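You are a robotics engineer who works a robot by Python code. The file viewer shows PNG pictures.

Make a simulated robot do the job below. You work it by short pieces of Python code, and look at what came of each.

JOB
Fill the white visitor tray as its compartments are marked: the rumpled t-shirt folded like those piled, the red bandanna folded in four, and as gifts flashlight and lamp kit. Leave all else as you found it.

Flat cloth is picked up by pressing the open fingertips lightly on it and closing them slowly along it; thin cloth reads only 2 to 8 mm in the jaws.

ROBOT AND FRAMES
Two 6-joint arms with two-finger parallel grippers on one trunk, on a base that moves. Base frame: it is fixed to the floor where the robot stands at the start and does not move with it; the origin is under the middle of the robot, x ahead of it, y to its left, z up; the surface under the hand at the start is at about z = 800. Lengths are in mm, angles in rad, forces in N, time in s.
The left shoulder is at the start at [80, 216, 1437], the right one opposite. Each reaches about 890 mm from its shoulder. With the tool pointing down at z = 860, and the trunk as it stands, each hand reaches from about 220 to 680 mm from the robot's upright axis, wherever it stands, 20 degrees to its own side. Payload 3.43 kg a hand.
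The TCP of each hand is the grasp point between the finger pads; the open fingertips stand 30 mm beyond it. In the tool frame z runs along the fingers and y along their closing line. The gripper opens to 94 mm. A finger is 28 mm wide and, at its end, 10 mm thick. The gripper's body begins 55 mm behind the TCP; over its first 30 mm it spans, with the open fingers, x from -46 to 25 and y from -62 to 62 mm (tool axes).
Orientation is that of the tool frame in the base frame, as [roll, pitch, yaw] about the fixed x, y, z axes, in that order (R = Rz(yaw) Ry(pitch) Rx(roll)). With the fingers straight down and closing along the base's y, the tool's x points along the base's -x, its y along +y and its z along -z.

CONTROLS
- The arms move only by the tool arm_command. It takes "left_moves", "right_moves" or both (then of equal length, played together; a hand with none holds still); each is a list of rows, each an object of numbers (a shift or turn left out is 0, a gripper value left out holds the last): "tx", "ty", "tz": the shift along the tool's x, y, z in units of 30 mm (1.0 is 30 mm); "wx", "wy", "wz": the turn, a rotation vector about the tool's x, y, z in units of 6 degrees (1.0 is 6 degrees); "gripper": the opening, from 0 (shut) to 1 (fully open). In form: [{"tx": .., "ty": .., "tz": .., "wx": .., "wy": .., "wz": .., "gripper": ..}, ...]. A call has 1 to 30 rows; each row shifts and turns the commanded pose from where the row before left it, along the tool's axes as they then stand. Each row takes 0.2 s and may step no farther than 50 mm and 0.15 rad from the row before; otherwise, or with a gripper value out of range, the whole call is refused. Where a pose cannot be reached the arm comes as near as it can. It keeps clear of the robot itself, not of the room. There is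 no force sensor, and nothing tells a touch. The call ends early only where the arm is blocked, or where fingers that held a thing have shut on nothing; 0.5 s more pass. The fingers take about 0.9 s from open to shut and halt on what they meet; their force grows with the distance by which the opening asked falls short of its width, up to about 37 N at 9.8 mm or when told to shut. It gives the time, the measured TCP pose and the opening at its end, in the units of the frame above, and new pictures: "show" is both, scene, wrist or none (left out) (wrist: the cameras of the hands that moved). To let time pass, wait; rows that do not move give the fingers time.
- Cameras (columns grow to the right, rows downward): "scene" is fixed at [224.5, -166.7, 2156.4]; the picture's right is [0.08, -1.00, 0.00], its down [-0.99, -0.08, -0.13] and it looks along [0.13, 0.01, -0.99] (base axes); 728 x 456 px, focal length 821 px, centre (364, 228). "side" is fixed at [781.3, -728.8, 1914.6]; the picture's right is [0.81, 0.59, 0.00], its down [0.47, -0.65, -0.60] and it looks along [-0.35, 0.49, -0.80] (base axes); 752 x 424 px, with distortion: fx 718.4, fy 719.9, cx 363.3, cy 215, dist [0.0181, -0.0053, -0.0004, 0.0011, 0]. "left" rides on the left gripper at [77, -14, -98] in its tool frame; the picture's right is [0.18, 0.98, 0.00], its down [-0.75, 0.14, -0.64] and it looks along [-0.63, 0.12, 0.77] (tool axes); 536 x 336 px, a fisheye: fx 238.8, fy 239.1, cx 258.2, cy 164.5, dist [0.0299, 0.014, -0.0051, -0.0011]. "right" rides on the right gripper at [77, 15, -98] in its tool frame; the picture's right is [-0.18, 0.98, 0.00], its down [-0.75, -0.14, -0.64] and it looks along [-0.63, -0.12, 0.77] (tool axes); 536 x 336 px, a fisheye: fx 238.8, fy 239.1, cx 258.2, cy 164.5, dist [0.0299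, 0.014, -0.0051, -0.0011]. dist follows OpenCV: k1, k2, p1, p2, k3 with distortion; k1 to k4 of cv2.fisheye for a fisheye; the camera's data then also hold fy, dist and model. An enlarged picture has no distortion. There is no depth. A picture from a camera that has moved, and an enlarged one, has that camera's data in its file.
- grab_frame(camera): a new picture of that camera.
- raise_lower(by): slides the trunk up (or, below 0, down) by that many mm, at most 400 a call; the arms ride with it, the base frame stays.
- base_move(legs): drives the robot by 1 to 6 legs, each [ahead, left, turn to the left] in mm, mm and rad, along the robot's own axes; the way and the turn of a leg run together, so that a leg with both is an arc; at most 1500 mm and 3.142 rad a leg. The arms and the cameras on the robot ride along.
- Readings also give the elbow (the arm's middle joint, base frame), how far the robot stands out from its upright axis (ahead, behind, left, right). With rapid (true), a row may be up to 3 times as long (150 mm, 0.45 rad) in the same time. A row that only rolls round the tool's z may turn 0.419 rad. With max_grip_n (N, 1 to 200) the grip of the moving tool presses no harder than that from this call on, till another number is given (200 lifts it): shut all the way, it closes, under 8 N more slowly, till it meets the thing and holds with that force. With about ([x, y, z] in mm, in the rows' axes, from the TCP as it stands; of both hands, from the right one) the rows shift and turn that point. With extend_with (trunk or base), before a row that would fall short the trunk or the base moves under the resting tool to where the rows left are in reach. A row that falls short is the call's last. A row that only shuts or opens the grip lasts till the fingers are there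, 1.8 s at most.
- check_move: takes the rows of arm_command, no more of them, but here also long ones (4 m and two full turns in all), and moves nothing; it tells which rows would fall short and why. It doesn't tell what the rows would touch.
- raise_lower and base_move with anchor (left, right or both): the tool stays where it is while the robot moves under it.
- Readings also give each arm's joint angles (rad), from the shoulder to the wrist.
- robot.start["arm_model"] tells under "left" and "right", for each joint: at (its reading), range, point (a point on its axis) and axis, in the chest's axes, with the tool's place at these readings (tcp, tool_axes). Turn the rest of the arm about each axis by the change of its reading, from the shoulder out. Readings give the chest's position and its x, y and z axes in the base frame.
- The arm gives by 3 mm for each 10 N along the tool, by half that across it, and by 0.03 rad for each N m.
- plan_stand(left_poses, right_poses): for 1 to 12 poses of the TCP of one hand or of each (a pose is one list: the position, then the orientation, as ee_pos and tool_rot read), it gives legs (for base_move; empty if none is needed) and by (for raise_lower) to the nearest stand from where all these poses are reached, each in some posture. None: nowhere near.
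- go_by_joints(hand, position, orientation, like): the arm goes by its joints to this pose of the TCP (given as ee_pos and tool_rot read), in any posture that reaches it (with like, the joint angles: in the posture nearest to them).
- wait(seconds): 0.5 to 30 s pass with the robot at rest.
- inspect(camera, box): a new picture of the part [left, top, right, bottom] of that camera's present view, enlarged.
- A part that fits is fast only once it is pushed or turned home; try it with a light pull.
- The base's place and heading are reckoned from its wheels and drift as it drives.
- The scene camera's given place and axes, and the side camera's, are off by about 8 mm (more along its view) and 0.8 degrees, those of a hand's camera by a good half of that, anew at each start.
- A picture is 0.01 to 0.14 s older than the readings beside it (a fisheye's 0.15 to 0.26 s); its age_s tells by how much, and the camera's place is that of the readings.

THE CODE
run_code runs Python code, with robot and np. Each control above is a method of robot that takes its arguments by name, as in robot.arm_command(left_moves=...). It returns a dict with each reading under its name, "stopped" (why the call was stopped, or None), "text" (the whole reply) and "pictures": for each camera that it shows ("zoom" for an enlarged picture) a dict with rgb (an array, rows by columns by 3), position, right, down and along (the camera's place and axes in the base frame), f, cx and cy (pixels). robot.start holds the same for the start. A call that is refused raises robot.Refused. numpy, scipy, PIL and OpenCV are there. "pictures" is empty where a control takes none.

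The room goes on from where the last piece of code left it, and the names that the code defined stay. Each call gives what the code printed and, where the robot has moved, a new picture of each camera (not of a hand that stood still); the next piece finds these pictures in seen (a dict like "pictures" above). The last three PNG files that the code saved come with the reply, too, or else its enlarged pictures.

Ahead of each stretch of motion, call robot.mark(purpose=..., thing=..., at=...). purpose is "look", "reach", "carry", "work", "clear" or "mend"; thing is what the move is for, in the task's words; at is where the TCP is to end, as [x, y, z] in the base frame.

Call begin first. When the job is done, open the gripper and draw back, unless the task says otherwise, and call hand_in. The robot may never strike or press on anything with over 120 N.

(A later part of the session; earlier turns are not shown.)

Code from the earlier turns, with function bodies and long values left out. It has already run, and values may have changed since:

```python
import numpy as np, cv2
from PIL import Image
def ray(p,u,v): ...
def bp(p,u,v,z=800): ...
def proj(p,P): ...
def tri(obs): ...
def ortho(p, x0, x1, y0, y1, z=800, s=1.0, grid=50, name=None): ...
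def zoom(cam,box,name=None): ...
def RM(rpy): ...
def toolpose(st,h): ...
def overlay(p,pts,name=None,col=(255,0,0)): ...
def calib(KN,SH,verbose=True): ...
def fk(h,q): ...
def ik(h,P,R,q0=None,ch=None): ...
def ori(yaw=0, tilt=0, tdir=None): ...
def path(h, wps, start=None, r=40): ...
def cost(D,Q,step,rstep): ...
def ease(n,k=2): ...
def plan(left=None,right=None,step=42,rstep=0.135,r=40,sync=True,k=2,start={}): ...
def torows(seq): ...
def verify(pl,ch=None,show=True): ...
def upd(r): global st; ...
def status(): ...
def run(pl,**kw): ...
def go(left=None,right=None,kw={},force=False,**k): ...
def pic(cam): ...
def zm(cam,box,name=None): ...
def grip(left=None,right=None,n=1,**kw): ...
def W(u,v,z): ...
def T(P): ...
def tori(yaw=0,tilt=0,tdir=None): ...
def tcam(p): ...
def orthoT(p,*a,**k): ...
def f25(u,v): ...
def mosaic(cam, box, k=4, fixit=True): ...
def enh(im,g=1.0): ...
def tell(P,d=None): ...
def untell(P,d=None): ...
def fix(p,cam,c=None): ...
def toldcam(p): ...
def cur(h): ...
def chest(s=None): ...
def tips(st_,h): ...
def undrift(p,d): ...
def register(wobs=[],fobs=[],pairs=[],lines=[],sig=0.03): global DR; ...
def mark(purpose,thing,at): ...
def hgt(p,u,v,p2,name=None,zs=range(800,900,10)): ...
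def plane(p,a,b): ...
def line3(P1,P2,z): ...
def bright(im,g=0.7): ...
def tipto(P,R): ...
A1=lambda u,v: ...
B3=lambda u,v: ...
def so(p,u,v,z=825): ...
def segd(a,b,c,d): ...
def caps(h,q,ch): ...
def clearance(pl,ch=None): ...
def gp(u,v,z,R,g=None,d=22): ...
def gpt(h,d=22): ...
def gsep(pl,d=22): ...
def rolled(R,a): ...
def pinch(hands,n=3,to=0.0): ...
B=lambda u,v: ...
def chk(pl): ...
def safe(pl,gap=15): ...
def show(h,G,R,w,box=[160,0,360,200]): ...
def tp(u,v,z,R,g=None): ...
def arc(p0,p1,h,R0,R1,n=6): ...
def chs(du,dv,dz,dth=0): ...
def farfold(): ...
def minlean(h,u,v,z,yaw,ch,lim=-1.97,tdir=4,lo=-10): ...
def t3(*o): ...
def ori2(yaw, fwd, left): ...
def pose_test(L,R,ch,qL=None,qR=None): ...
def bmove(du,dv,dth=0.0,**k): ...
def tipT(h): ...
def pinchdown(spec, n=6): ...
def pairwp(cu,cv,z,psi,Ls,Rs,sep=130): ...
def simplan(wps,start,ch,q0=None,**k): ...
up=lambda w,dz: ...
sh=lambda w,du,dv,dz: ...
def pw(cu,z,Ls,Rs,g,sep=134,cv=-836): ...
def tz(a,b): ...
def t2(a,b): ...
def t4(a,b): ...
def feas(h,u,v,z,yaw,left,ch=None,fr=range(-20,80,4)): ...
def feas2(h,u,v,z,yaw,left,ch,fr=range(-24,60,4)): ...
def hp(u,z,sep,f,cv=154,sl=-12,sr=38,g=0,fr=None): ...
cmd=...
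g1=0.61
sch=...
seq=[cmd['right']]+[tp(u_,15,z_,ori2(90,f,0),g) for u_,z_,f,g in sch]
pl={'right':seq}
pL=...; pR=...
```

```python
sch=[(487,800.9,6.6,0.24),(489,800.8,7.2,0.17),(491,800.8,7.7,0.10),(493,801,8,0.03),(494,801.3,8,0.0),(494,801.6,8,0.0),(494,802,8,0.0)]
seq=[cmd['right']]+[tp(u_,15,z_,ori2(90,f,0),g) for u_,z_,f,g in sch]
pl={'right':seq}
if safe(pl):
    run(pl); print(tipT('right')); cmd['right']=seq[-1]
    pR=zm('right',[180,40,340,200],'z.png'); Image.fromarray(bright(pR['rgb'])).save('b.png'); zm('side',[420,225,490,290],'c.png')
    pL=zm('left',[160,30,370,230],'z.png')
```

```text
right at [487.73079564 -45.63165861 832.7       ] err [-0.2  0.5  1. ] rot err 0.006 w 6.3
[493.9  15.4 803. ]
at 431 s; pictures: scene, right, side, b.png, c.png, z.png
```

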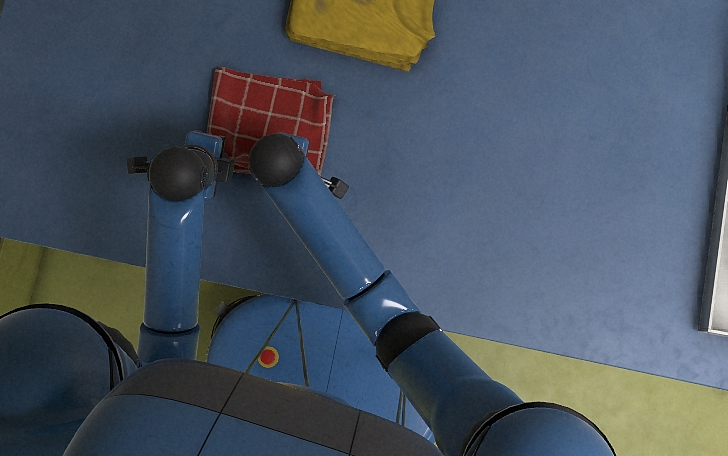

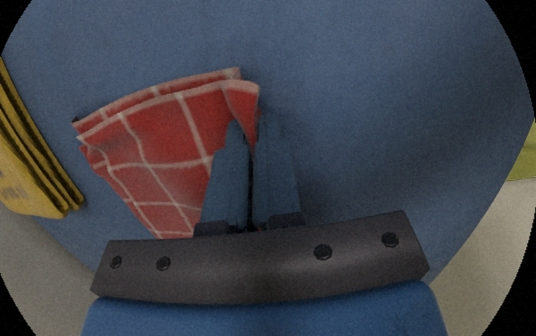

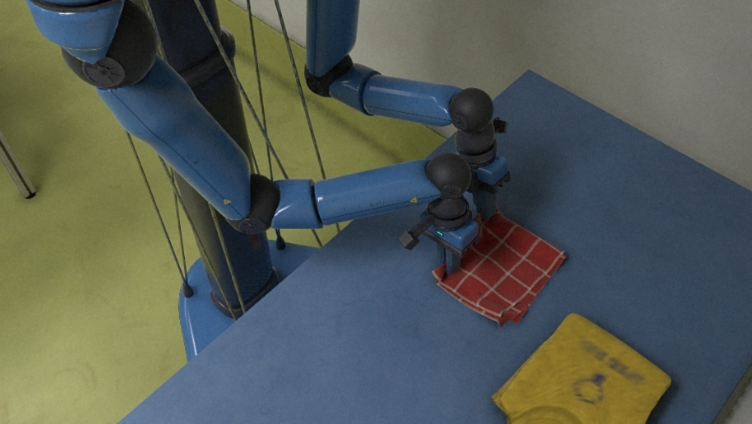

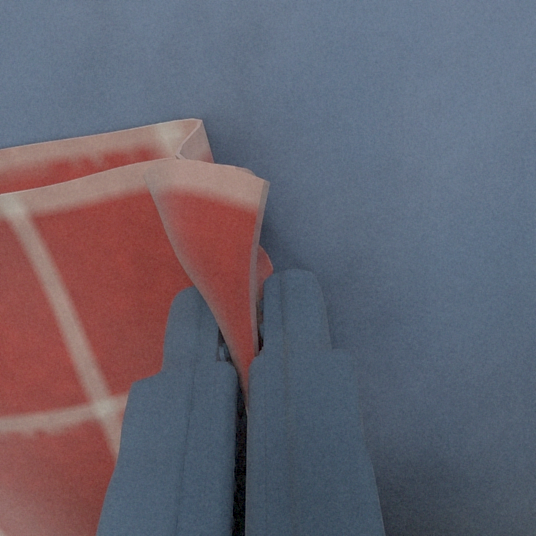

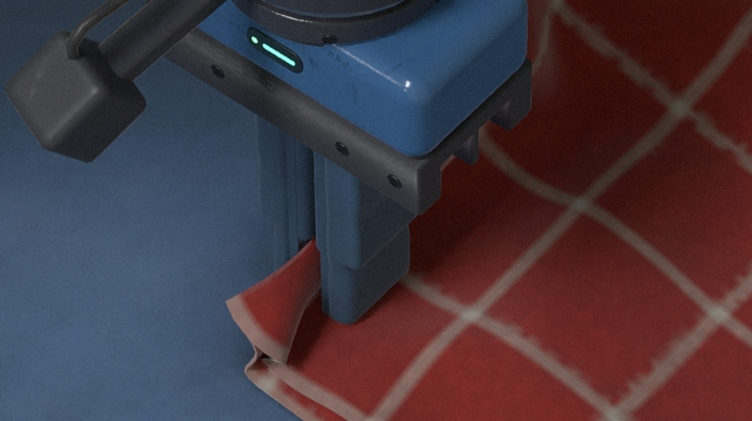

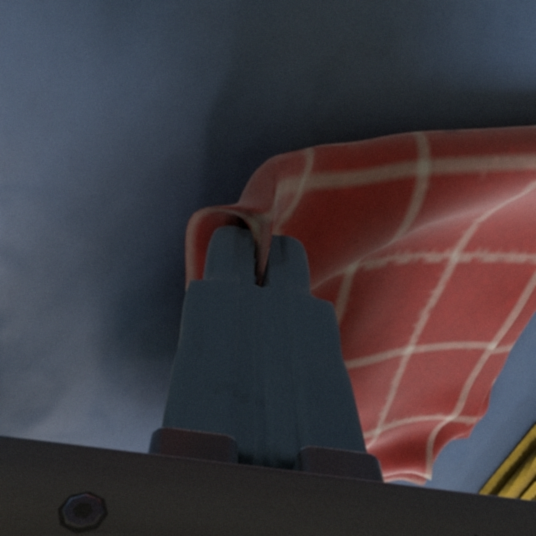

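```python
pl=plan([tp(488,137,848,ori2(-90,19,0),0),tp(520,137,890,ori2(-90,24,0),0)],[tp(499,15,836,ori2(90,16,0),0),tp(532,15,878,ori2(90,24,0),0)],step=22,r=15,start={h:cmd[h][:2] for h in cmd})
if safe(pl):
    mark('carry','red bandanna',tp(758,-760,815,ori2(-90,26,0))[0]); run(pl); print(tipT('left'),tipT('right')); cmd={h:pl[h][-1] for h in pl}
    pL=zm('left',[130,10,400,230],'z.png'); pR=zm('right',[130,10,400,230],'z.png'); pS=zm('side',[410,190,590,335],'c.png')
    Image.fromarray(np.hstack([bright(pL['rgb']),bright(cv2.resize(pR['rgb'],pL['rgb'].shape[1::-1]))])).save('b.png')
```

```text
left at [520.87342887  72.01601821 917.4       ] err [-0.  -0.7 -0. ] rot err 0.004 w 2.0
right at [517.15561219 -50.23927958 906.        ] err [-0.5 -0.4  0.6] rot err 0.006 w 6.3
[520.  136.3 890. ] [531.6  14.3 878.6]
at 433 s; pictures: scene, right, left, side, z.png, c.png, b.png
```

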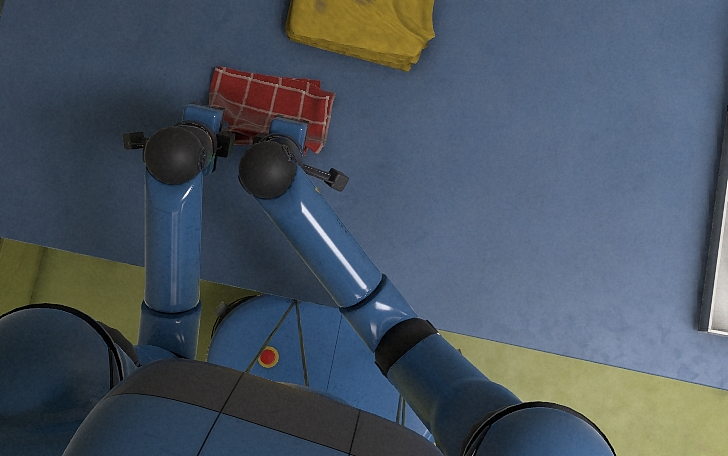

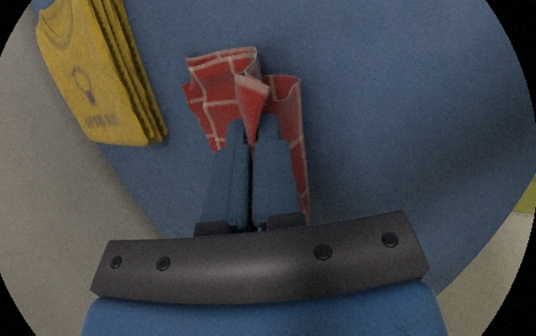

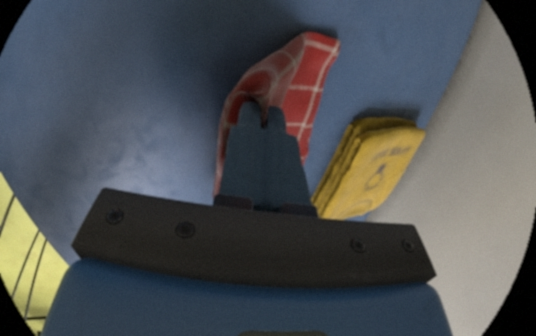

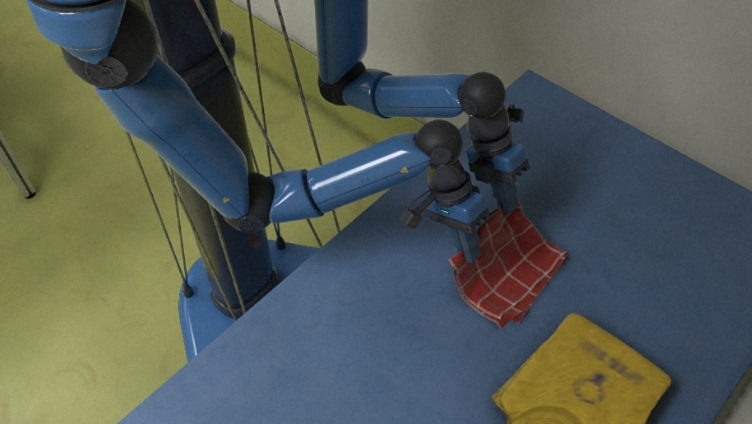

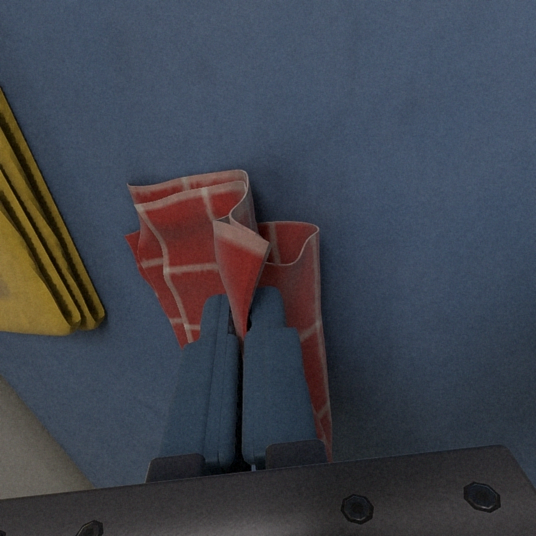

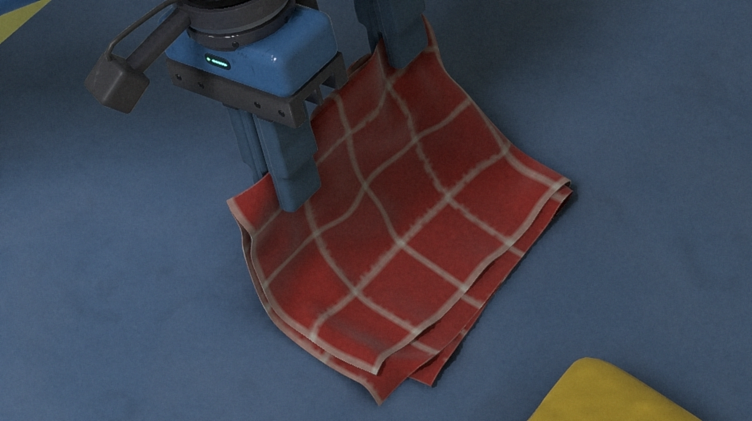

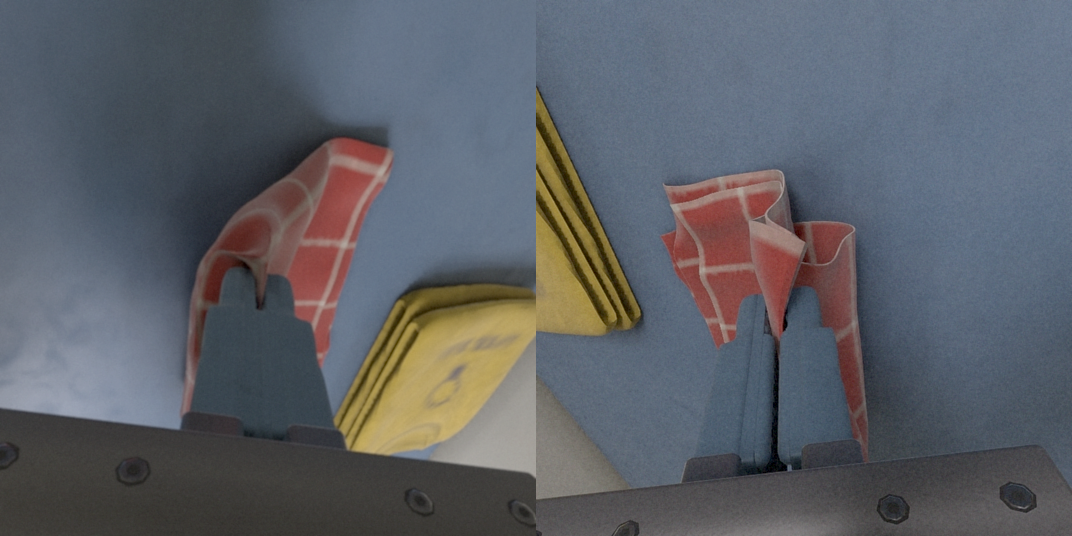

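```python
pR=zm('right',[235,55,325,145],'z.png'); Image.fromarray(cv2.resize(bright(pR['rgb']),None,fx=1.6,fy=1.6,interpolation=cv2.INTER_CUBIC)).save('a.png')
pR2=zm('right',[250,110,340,235],'z.png'); Image.fromarray(bright(pR2['rgb'])).save('b.png')
pL=zm('left',[190,80,290,215],'z.png'); Image.fromarray(bright(pL['rgb'])).save('c.png')
```

```text
at 433 s; pictures: b.png, z.png, c.png
```

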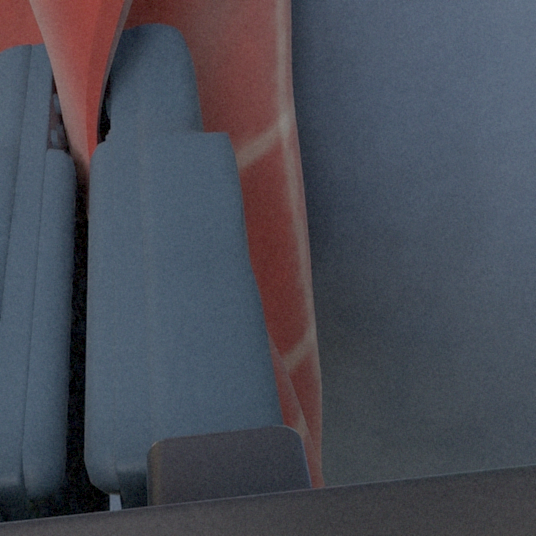

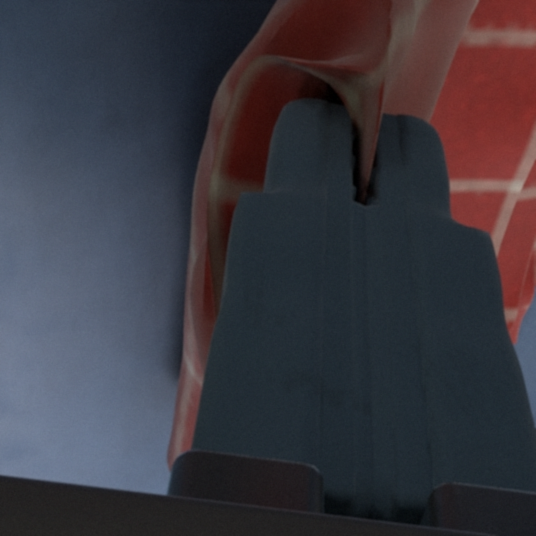

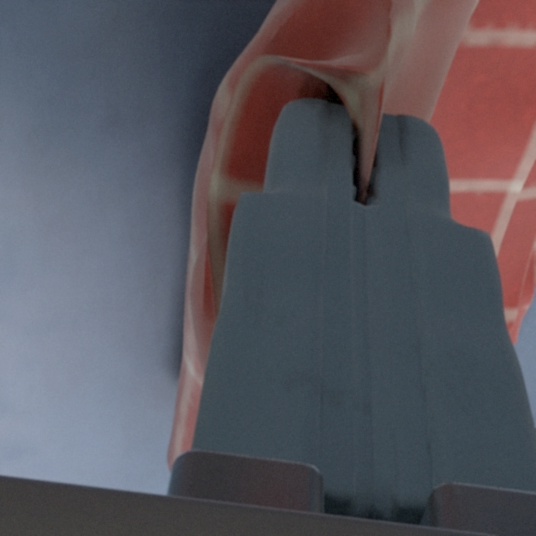

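View a.png

```text
The path a.png is not an absolute path, it should start with `/`. Maybe you meant /a.png?
```

```python
Image.fromarray(cv2.resize(bright(pR['rgb']),None,fx=1.6,fy=1.6,interpolation=cv2.INTER_CUBIC)).save('a.png')
import os; print(os.getcwd())
```

```text
/workdir/runs/start0
at 433 s; pictures: a.png
```

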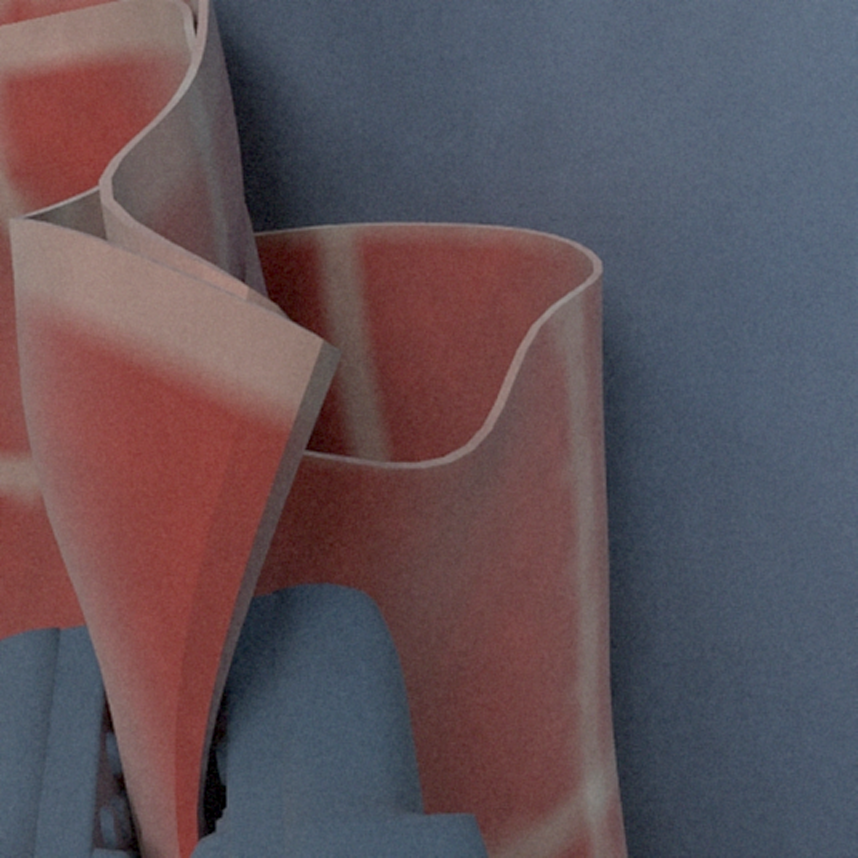

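```python
pl=plan([tp(548,137,926,ori2(-90,27,0),0)],[tp(558,15,912,ori2(90,27,0),0)],step=20,start={h:cmd[h][:2] for h in cmd})
if safe(pl):
    run(pl); print(tipT('left'),tipT('right')); cmd={h:pl[h][-1] for h in pl}
    pR=zm('right',[215,35,335,155],'z.png'); pL=zm('left',[190,20,350,215],'z.png'); pS=zm('side',[430,170,600,335],'c.png')
    Image.fromarray(cv2.resize(bright(pR['rgb']),None,fx=1.6,fy=1.6,interpolation=cv2.INTER_CUBIC)).save('a.png'); Image.fromarray(bright(pL['rgb'])).save('b.png')
```

```text
left at [547.48523354  69.43496188 953.2       ] err [0.2 0.  0.5] rot err 0.002 w 2.0
right at [542.26445993 -52.85380917 939.6       ] err [0.3 0.  0.9] rot err 0.005 w 6.3
[548.2 137.  926.4] [558.3  15.  912.9]
at 435 s; pictures: scene, right, left, side, c.png, a.png, b.png
```

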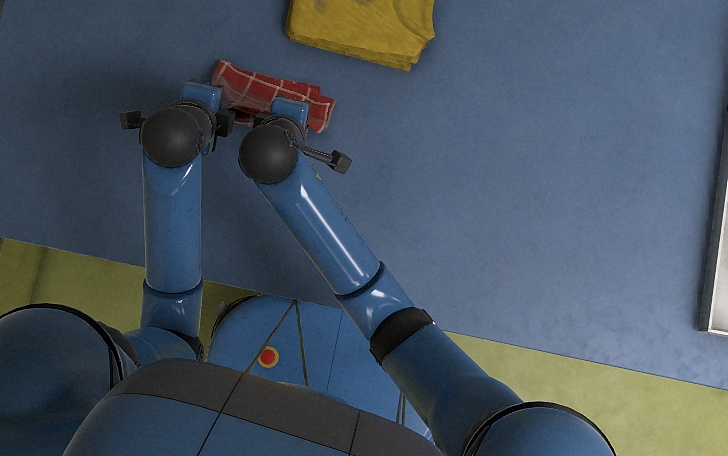

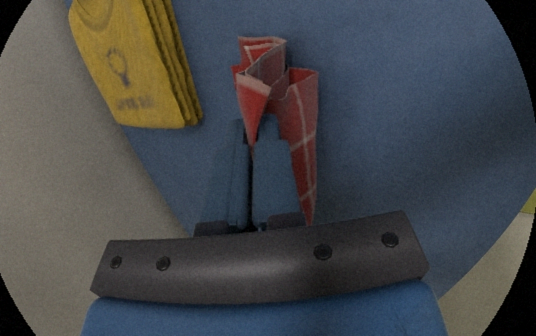

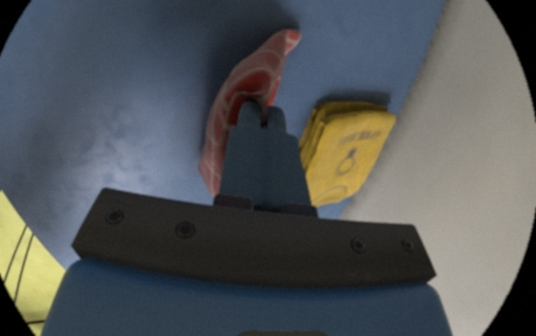

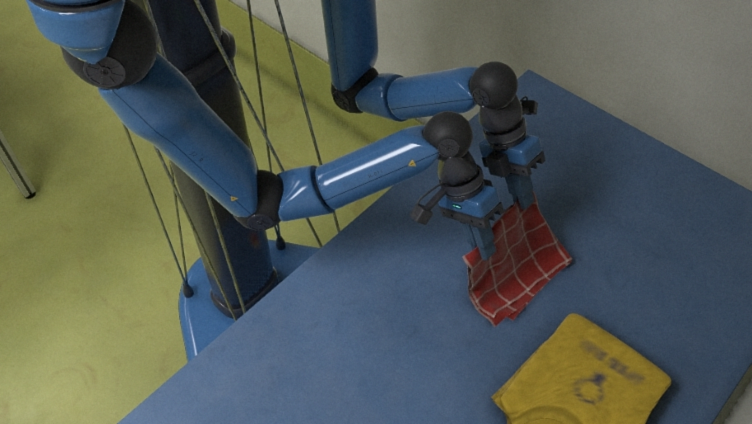

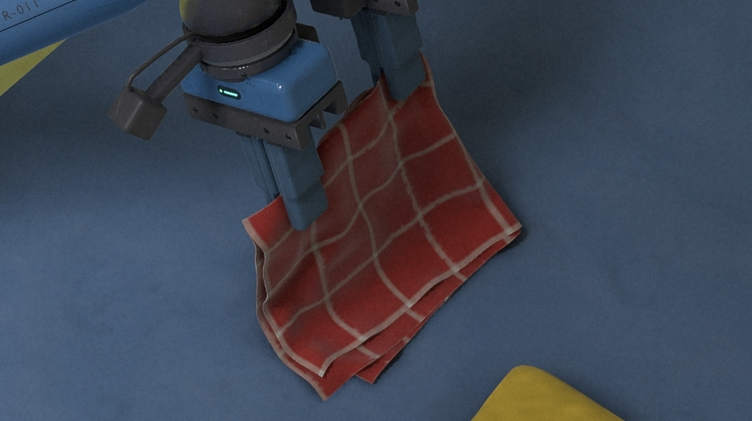

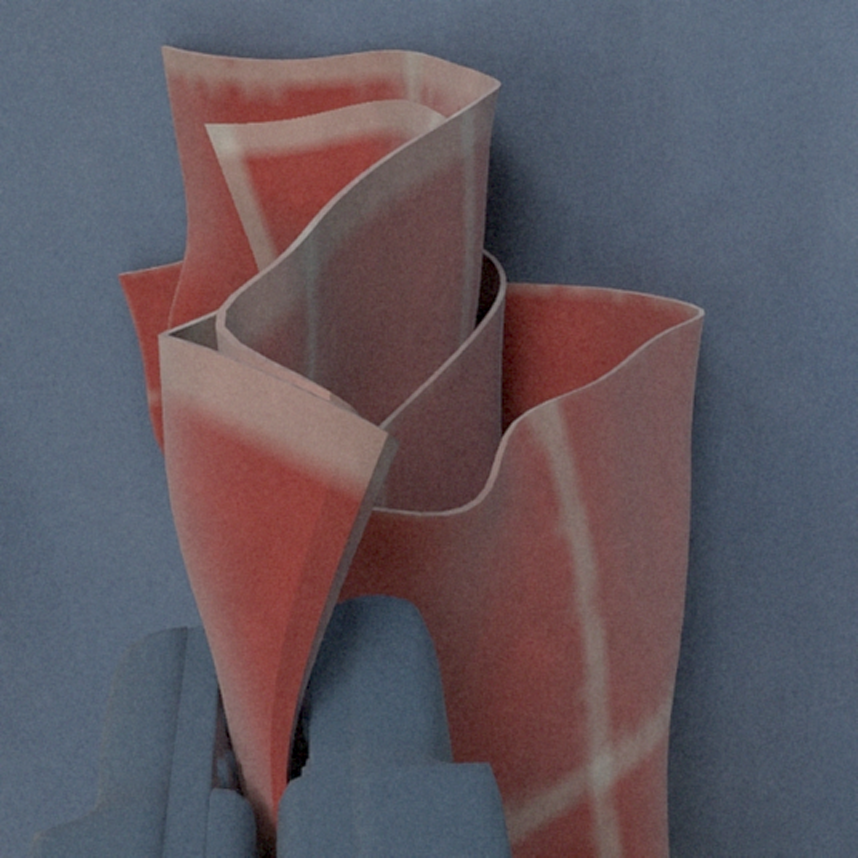

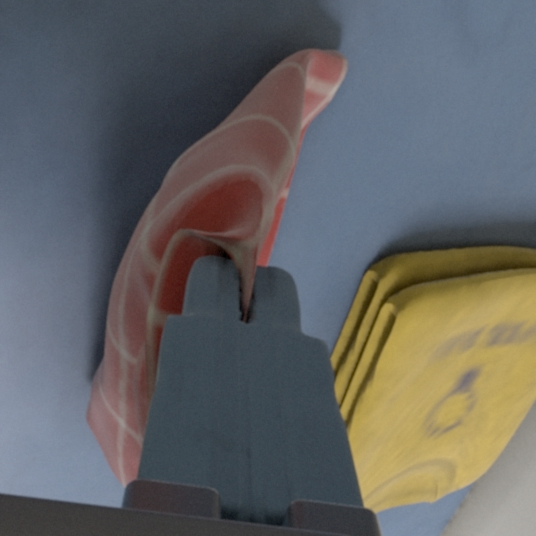

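```python
pl=plan([tp(520,137,890,ori2(-90,24,0),0),tp(488,137,848,ori2(-90,19,0),0),tp(478,137,819,ori2(-90,17,0),0)],
        [tp(532,15,878,ori2(90,24,0),0),tp(501,15,838,ori2(90,19,0),0),tp(493,15,818,ori2(90,16,0),0)],step=26,r=15,start={h:cmd[h][:2] for h in cmd})
if safe(pl):
    mark('mend','red bandanna',pl['left'][-1][0]); run(pl); print(tipT('left'),tipT('right')); cmd={h:pl[h][-1] for h in pl}
    pR=zm('right',[190,35,350,195],'z.png'); pL=zm('left',[170,40,370,215],'z.png'); pS=zm('side',[410,190,590,335],'c.png')
    Image.fromarray(np.hstack([bright(pL['rgb']),bright(cv2.resize(pR['rgb'],pL['rgb'].shape[1::-1]))])).save('b.png')
```

```text
left at [482.47072791  77.32191672 847.7       ] err [-0.2 -0.2  0. ] rot err 0.004 w 2.0
right at [483.0132639  -45.92302498 846.8       ] err [ 0.2 -0.5 -0. ] rot err 0.006 w 6.3
[477.8 136.7 819. ] [493.3  14.5 818. ]
at 437 s; pictures: scene, right, left, side, z.png, c.png, b.png
```

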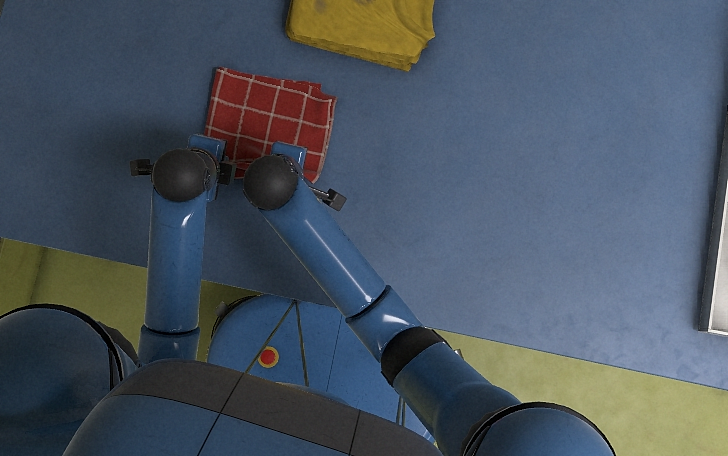

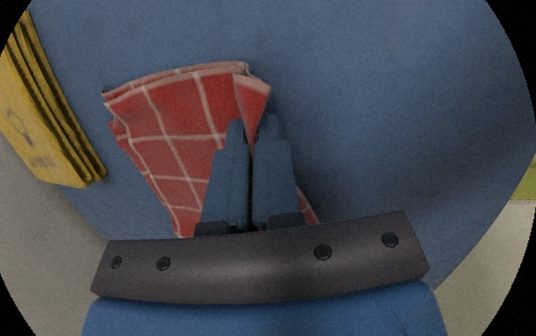

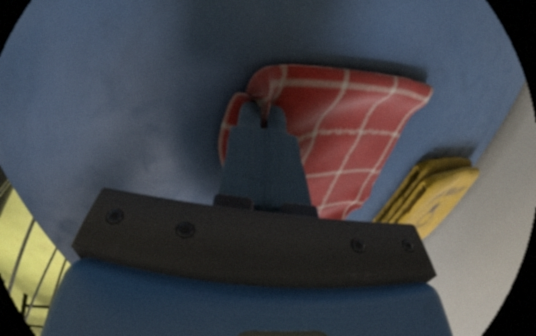

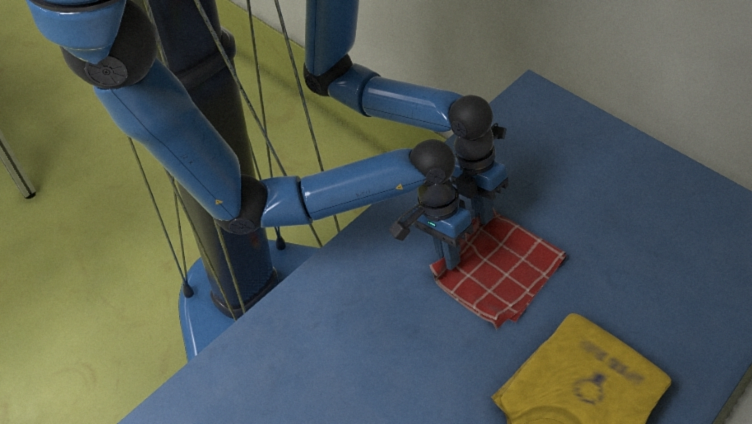

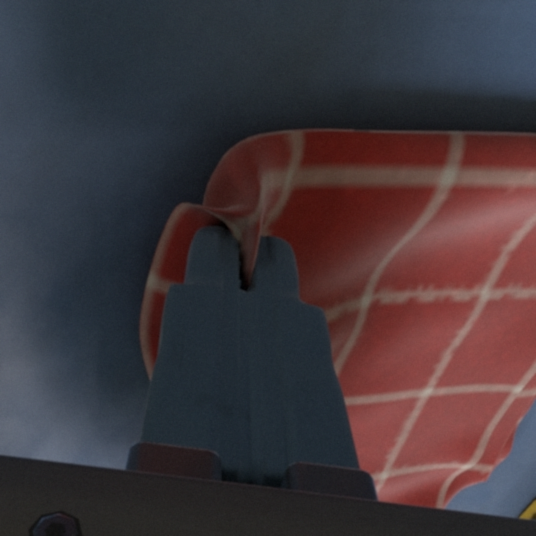

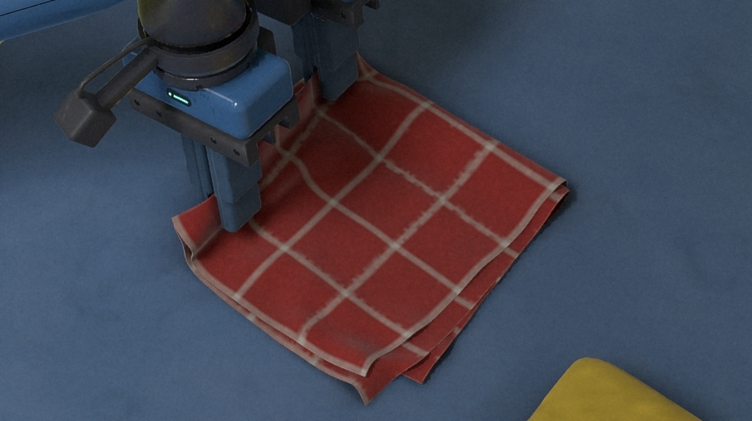

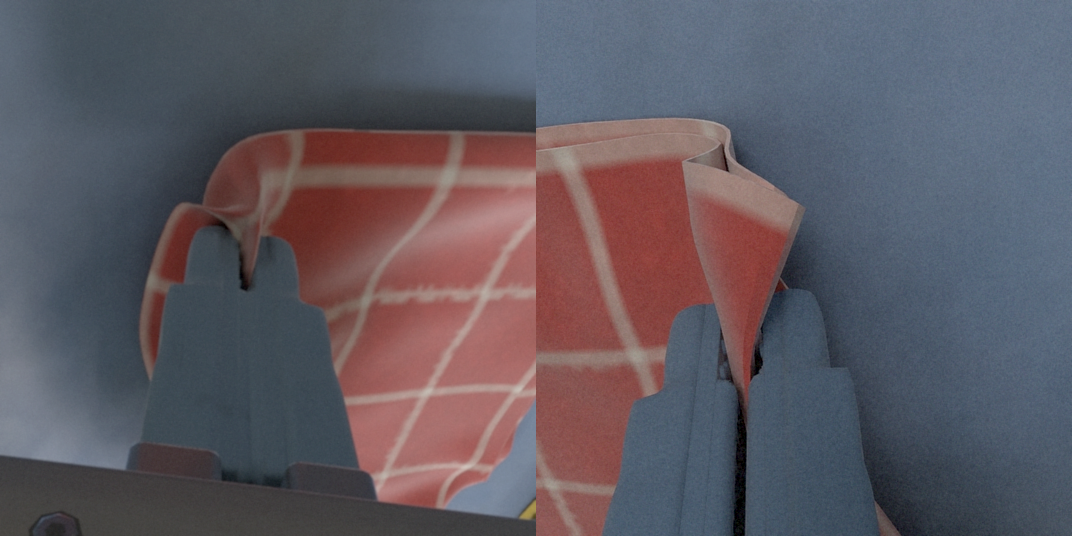

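```python
pl=plan([tp(466,137,820,ori2(-90,17,0),0.3),tp(440,137,832,ori2(-90,15,0),0.3),tp(428,140,872,ori2(-80,12,0),0.32)],
        [tp(480,15,819,ori2(90,16,0),0.34),tp(442,15,828,ori2(90,15,0),0.34),tp(432,8,872,ori2(96,10,0),0.34)],step=20,r=8,start={h:cmd[h][:2] for h in cmd})
for h,g_ in (('left',0.22),('right',0.3)):
    s=pl[h]; pl[h]=[s[0],(s[0][0],s[0][1],g_)]+[(a,b,max(g,g_)) for a,b,g in s[1:]]
ok=safe(pl); print(ok,len(pl['left'])); verify(pl)
if ok:
    mark('clear','red bandanna',pl['left'][-1][0]); run(pl)
    pL=zm('left',[100,0,450,230],'z.png'); pR=zm('right',[60,0,380,230],'z.png'); pS=zm('side',[410,190,590,335],'c.png')
    Image.fromarray(np.hstack([bright(pL['rgb']),bright(cv2.resize(pR['rgb'],pL['rgb'].shape[1::-1]))])).save('b.png')
    m=mosaic('scene',[180,50,360,210],k=2)
    ims=[bright(orthoT(p,420,680,-60,200,z=806,s=2.3,grid=20)) for p in (m,pR,pS)]
    Image.fromarray(np.hstack(ims)).save('a.png')
```

```text
True 9
left rows 8 maxerr 0.0 bad [] qmin [ 0.09 -0.32  0.    2.14  0.03 -1.86 -1.69] qmax [ 0.12 -0.25  0.    2.36  0.03 -1.59 -1.53] dq 0.08 elbow end [ 97.  87. 983.]
right rows 8 maxerr 0.0 bad [] qmin [-0.97  0.15  0.    1.62 -0.22 -1.94 -0.77] qmax [-0.88  0.22  0.    1.86 -0.15 -1.66 -0.65] dq 0.08 elbow end [ 190. -264.  991.]
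left at [435.53599122  86.60956942 901.8       ] err [-0.4  0.2  0.5] rot err 0.002 w 30.0
right at [424.37332743 -45.52572085 901.6       ] err [-0.1 -0.3  0.1] rot err 0.004 w 32.3
at 439 s; pictures: scene, right, left, side, c.png, b.png, a.png
```

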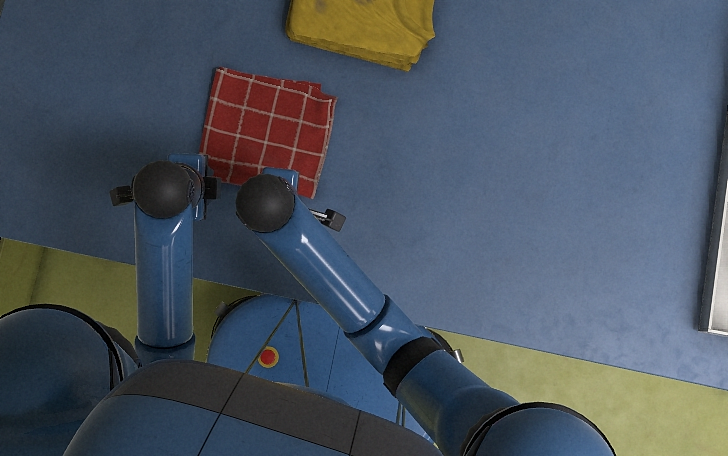

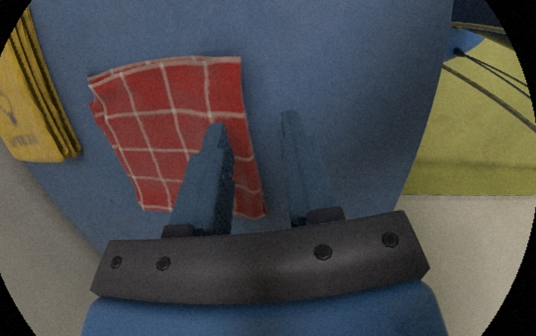

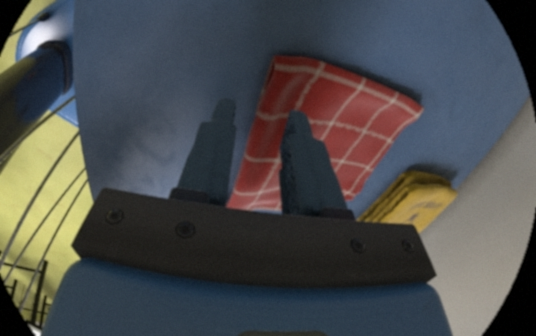

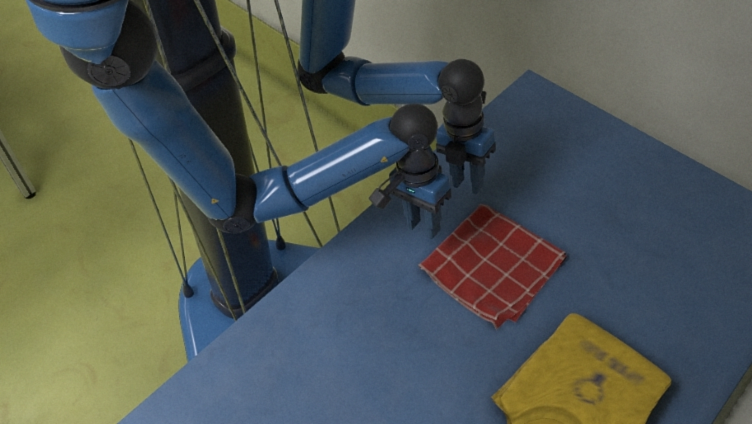

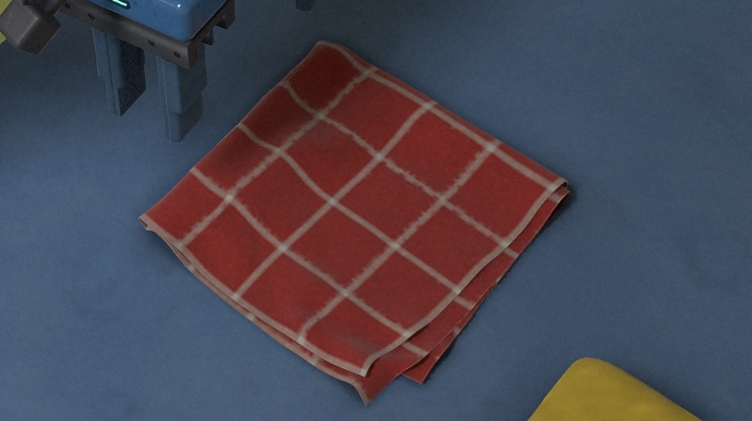

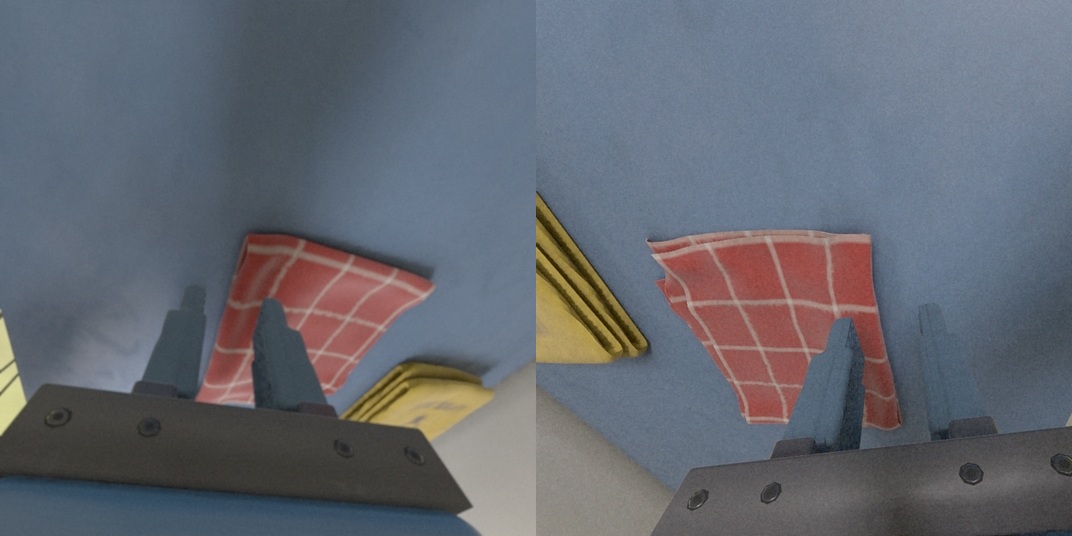

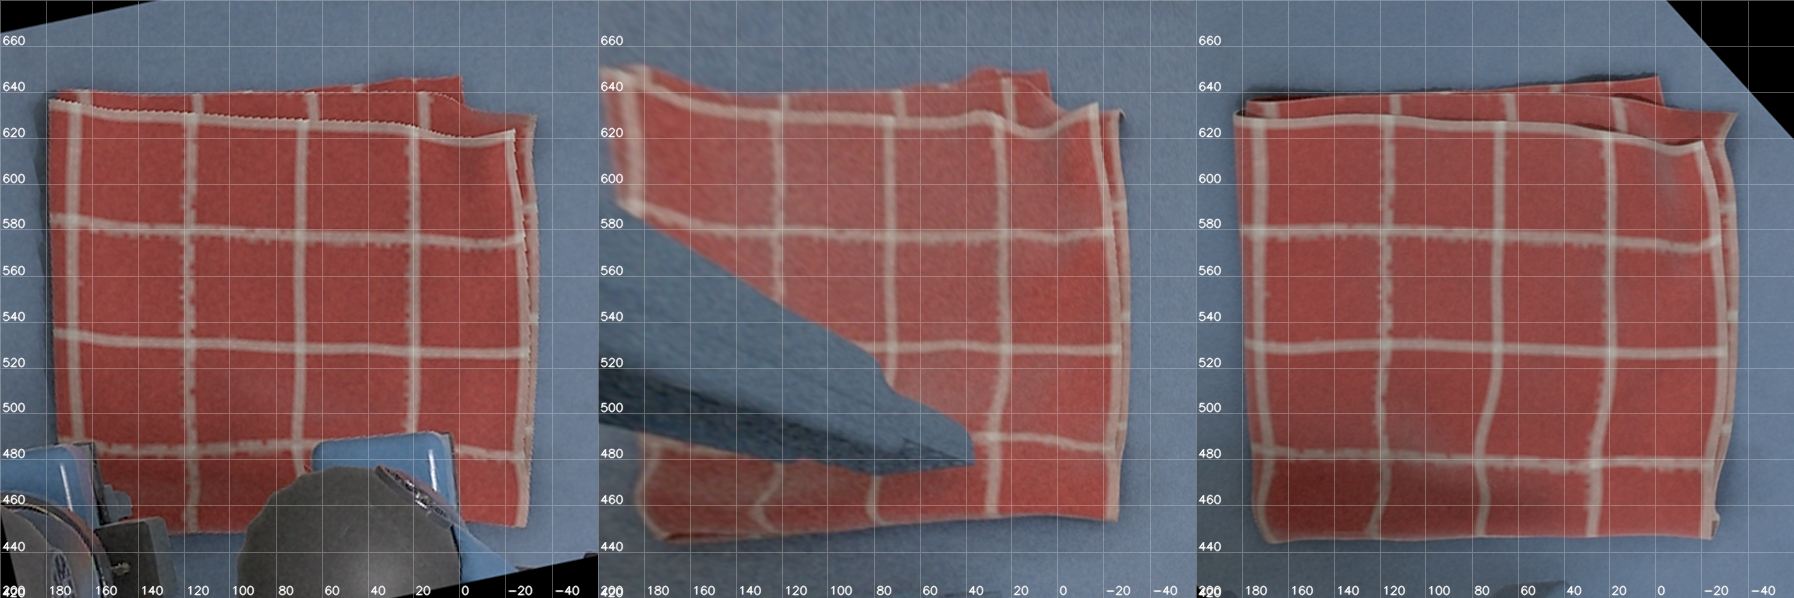

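```python
dv=95; g0=0.37
ch=chs(0,dv,0)
for fl in (10,13,16): pose_test(tp(478,165,807,ori2(0,fl,0)),tp(608,165,805,ori2(180,0,-2)),ch)
pl=plan([tp(450,110,868,ori2(-45,15,0),0.34),tp(478,165-dv+12,852,ori2(0,20,0),g0)],[tp(540,15,872,ori2(135,3,0),0.35),tp(608,165-dv+12,852,ori2(180,-1,0),g0)],step=36)
ok=safe(pl); print(ok,len(pl['left'])); clearance(pl); verify(pl)
```

```text
L [-0.16 -0.17  0.    2.05 -0.02 -1.71  0.13] 0.0 R [-0.71  0.82  0.    0.61 -0.03 -1.45 -2.4 ] 0.0 gap [21  2  1]
L [-0.16 -0.21  0.    2.08 -0.03 -1.64  0.13] 0.0 R [-0.71  0.82  0.    0.61 -0.03 -1.45 -2.4 ] 0.0 gap [30  2  1]
L [-0.17 -0.24  0.    2.1  -0.04 -1.58  0.14] 0.0 R [-0.71  0.82  0.    0.61 -0.03 -1.45 -2.4 ] 0.0 gap [39  2  1]
True 14
arm gap [37, 35, 34, 34, 38, 44, 49, 54, 57, 61, 58, 56, 54, 54] lowest body z 921
left rows 13 maxerr 0.0 bad [] qmin [-0.13 -0.29  0.    2.24 -0.04 -1.87 -1.53] qmax [ 0.12 -0.27  0.    2.36  0.03 -1.63  0.1 ] dq 0.15 elbow end [106. 102. 981.]
right rows 13 maxerr 0.0 bad [] qmin [-0.94  0.18  0.    0.79 -0.16 -1.94 -2.41] qmax [-0.71  0.81  0.    1.86  0.01 -1.61 -0.77] dq 0.17 elbow end [ 357. -177. 1117.]
at 439 s; pictures: scene, side
```

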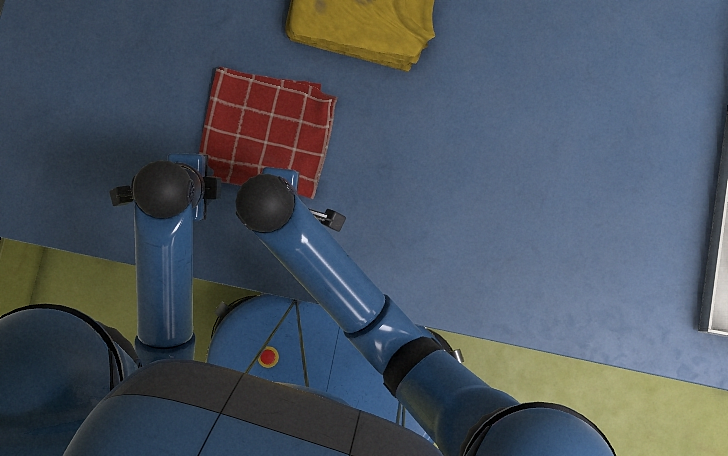

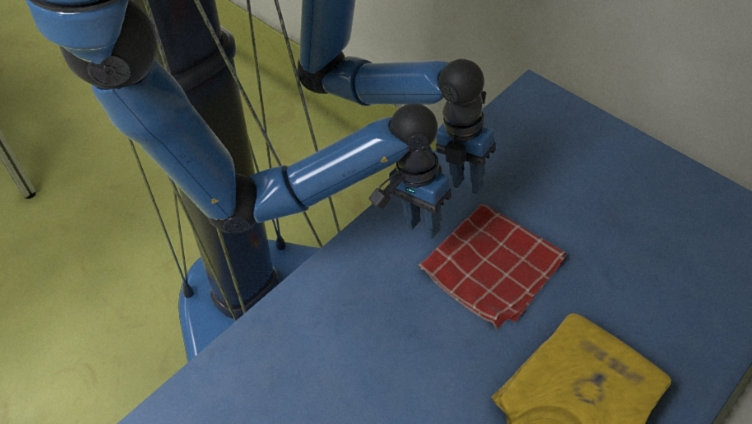

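```python
pl=plan([tp(450,108,868,ori2(-45,15,0),0.34),tp(478,165-dv,852,ori2(0,18,0),g0)],[tp(540,15,872,ori2(135,3,0),0.35),tp(608,165-dv,852,ori2(180,0,0),g0)],step=38)
if safe(pl):
    mark('reach','red bandanna',tp(478,165,807,ori2(0,13,0))[0])
    if run(pl):
        bmove(0,dv); print(tipT('left'),tipT('right'))
        pL=zm('left',[60,0,400,230],'z.png'); pR=zm('right',[150,0,480,230],'z.png'); pS=zm('side',[410,190,590,335],'c.png')
        Image.fromarray(np.hstack([bright(pL['rgb']),bright(cv2.resize(pR['rgb'],pL['rgb'].shape[1::-1]))])).save('b.png')
        ims=[bright(orthoT(p,420,680,-60,200,z=808,s=2.3,grid=20)) for p in (pL,pR,pS)]
        Image.fromarray(np.hstack(ims)).save('a.png')
```

```text
left at [473.64037028  11.34824937 880.4       ] err [-0.2  0.2 -0.1] rot err 0.004 w 33.0
right at [612.19008691  -6.40494813 881.6       ] err [ 0.2 -0.2 -0.4] rot err 0.005 w 35.3
stopped None chest [  78.5  -15.  1340.6] t 443.9
[478.4 165.4 852. ] [608.4 166.  851.9]
at 444 s; pictures: scene, right, left, side, c.png, b.png, a.png
```

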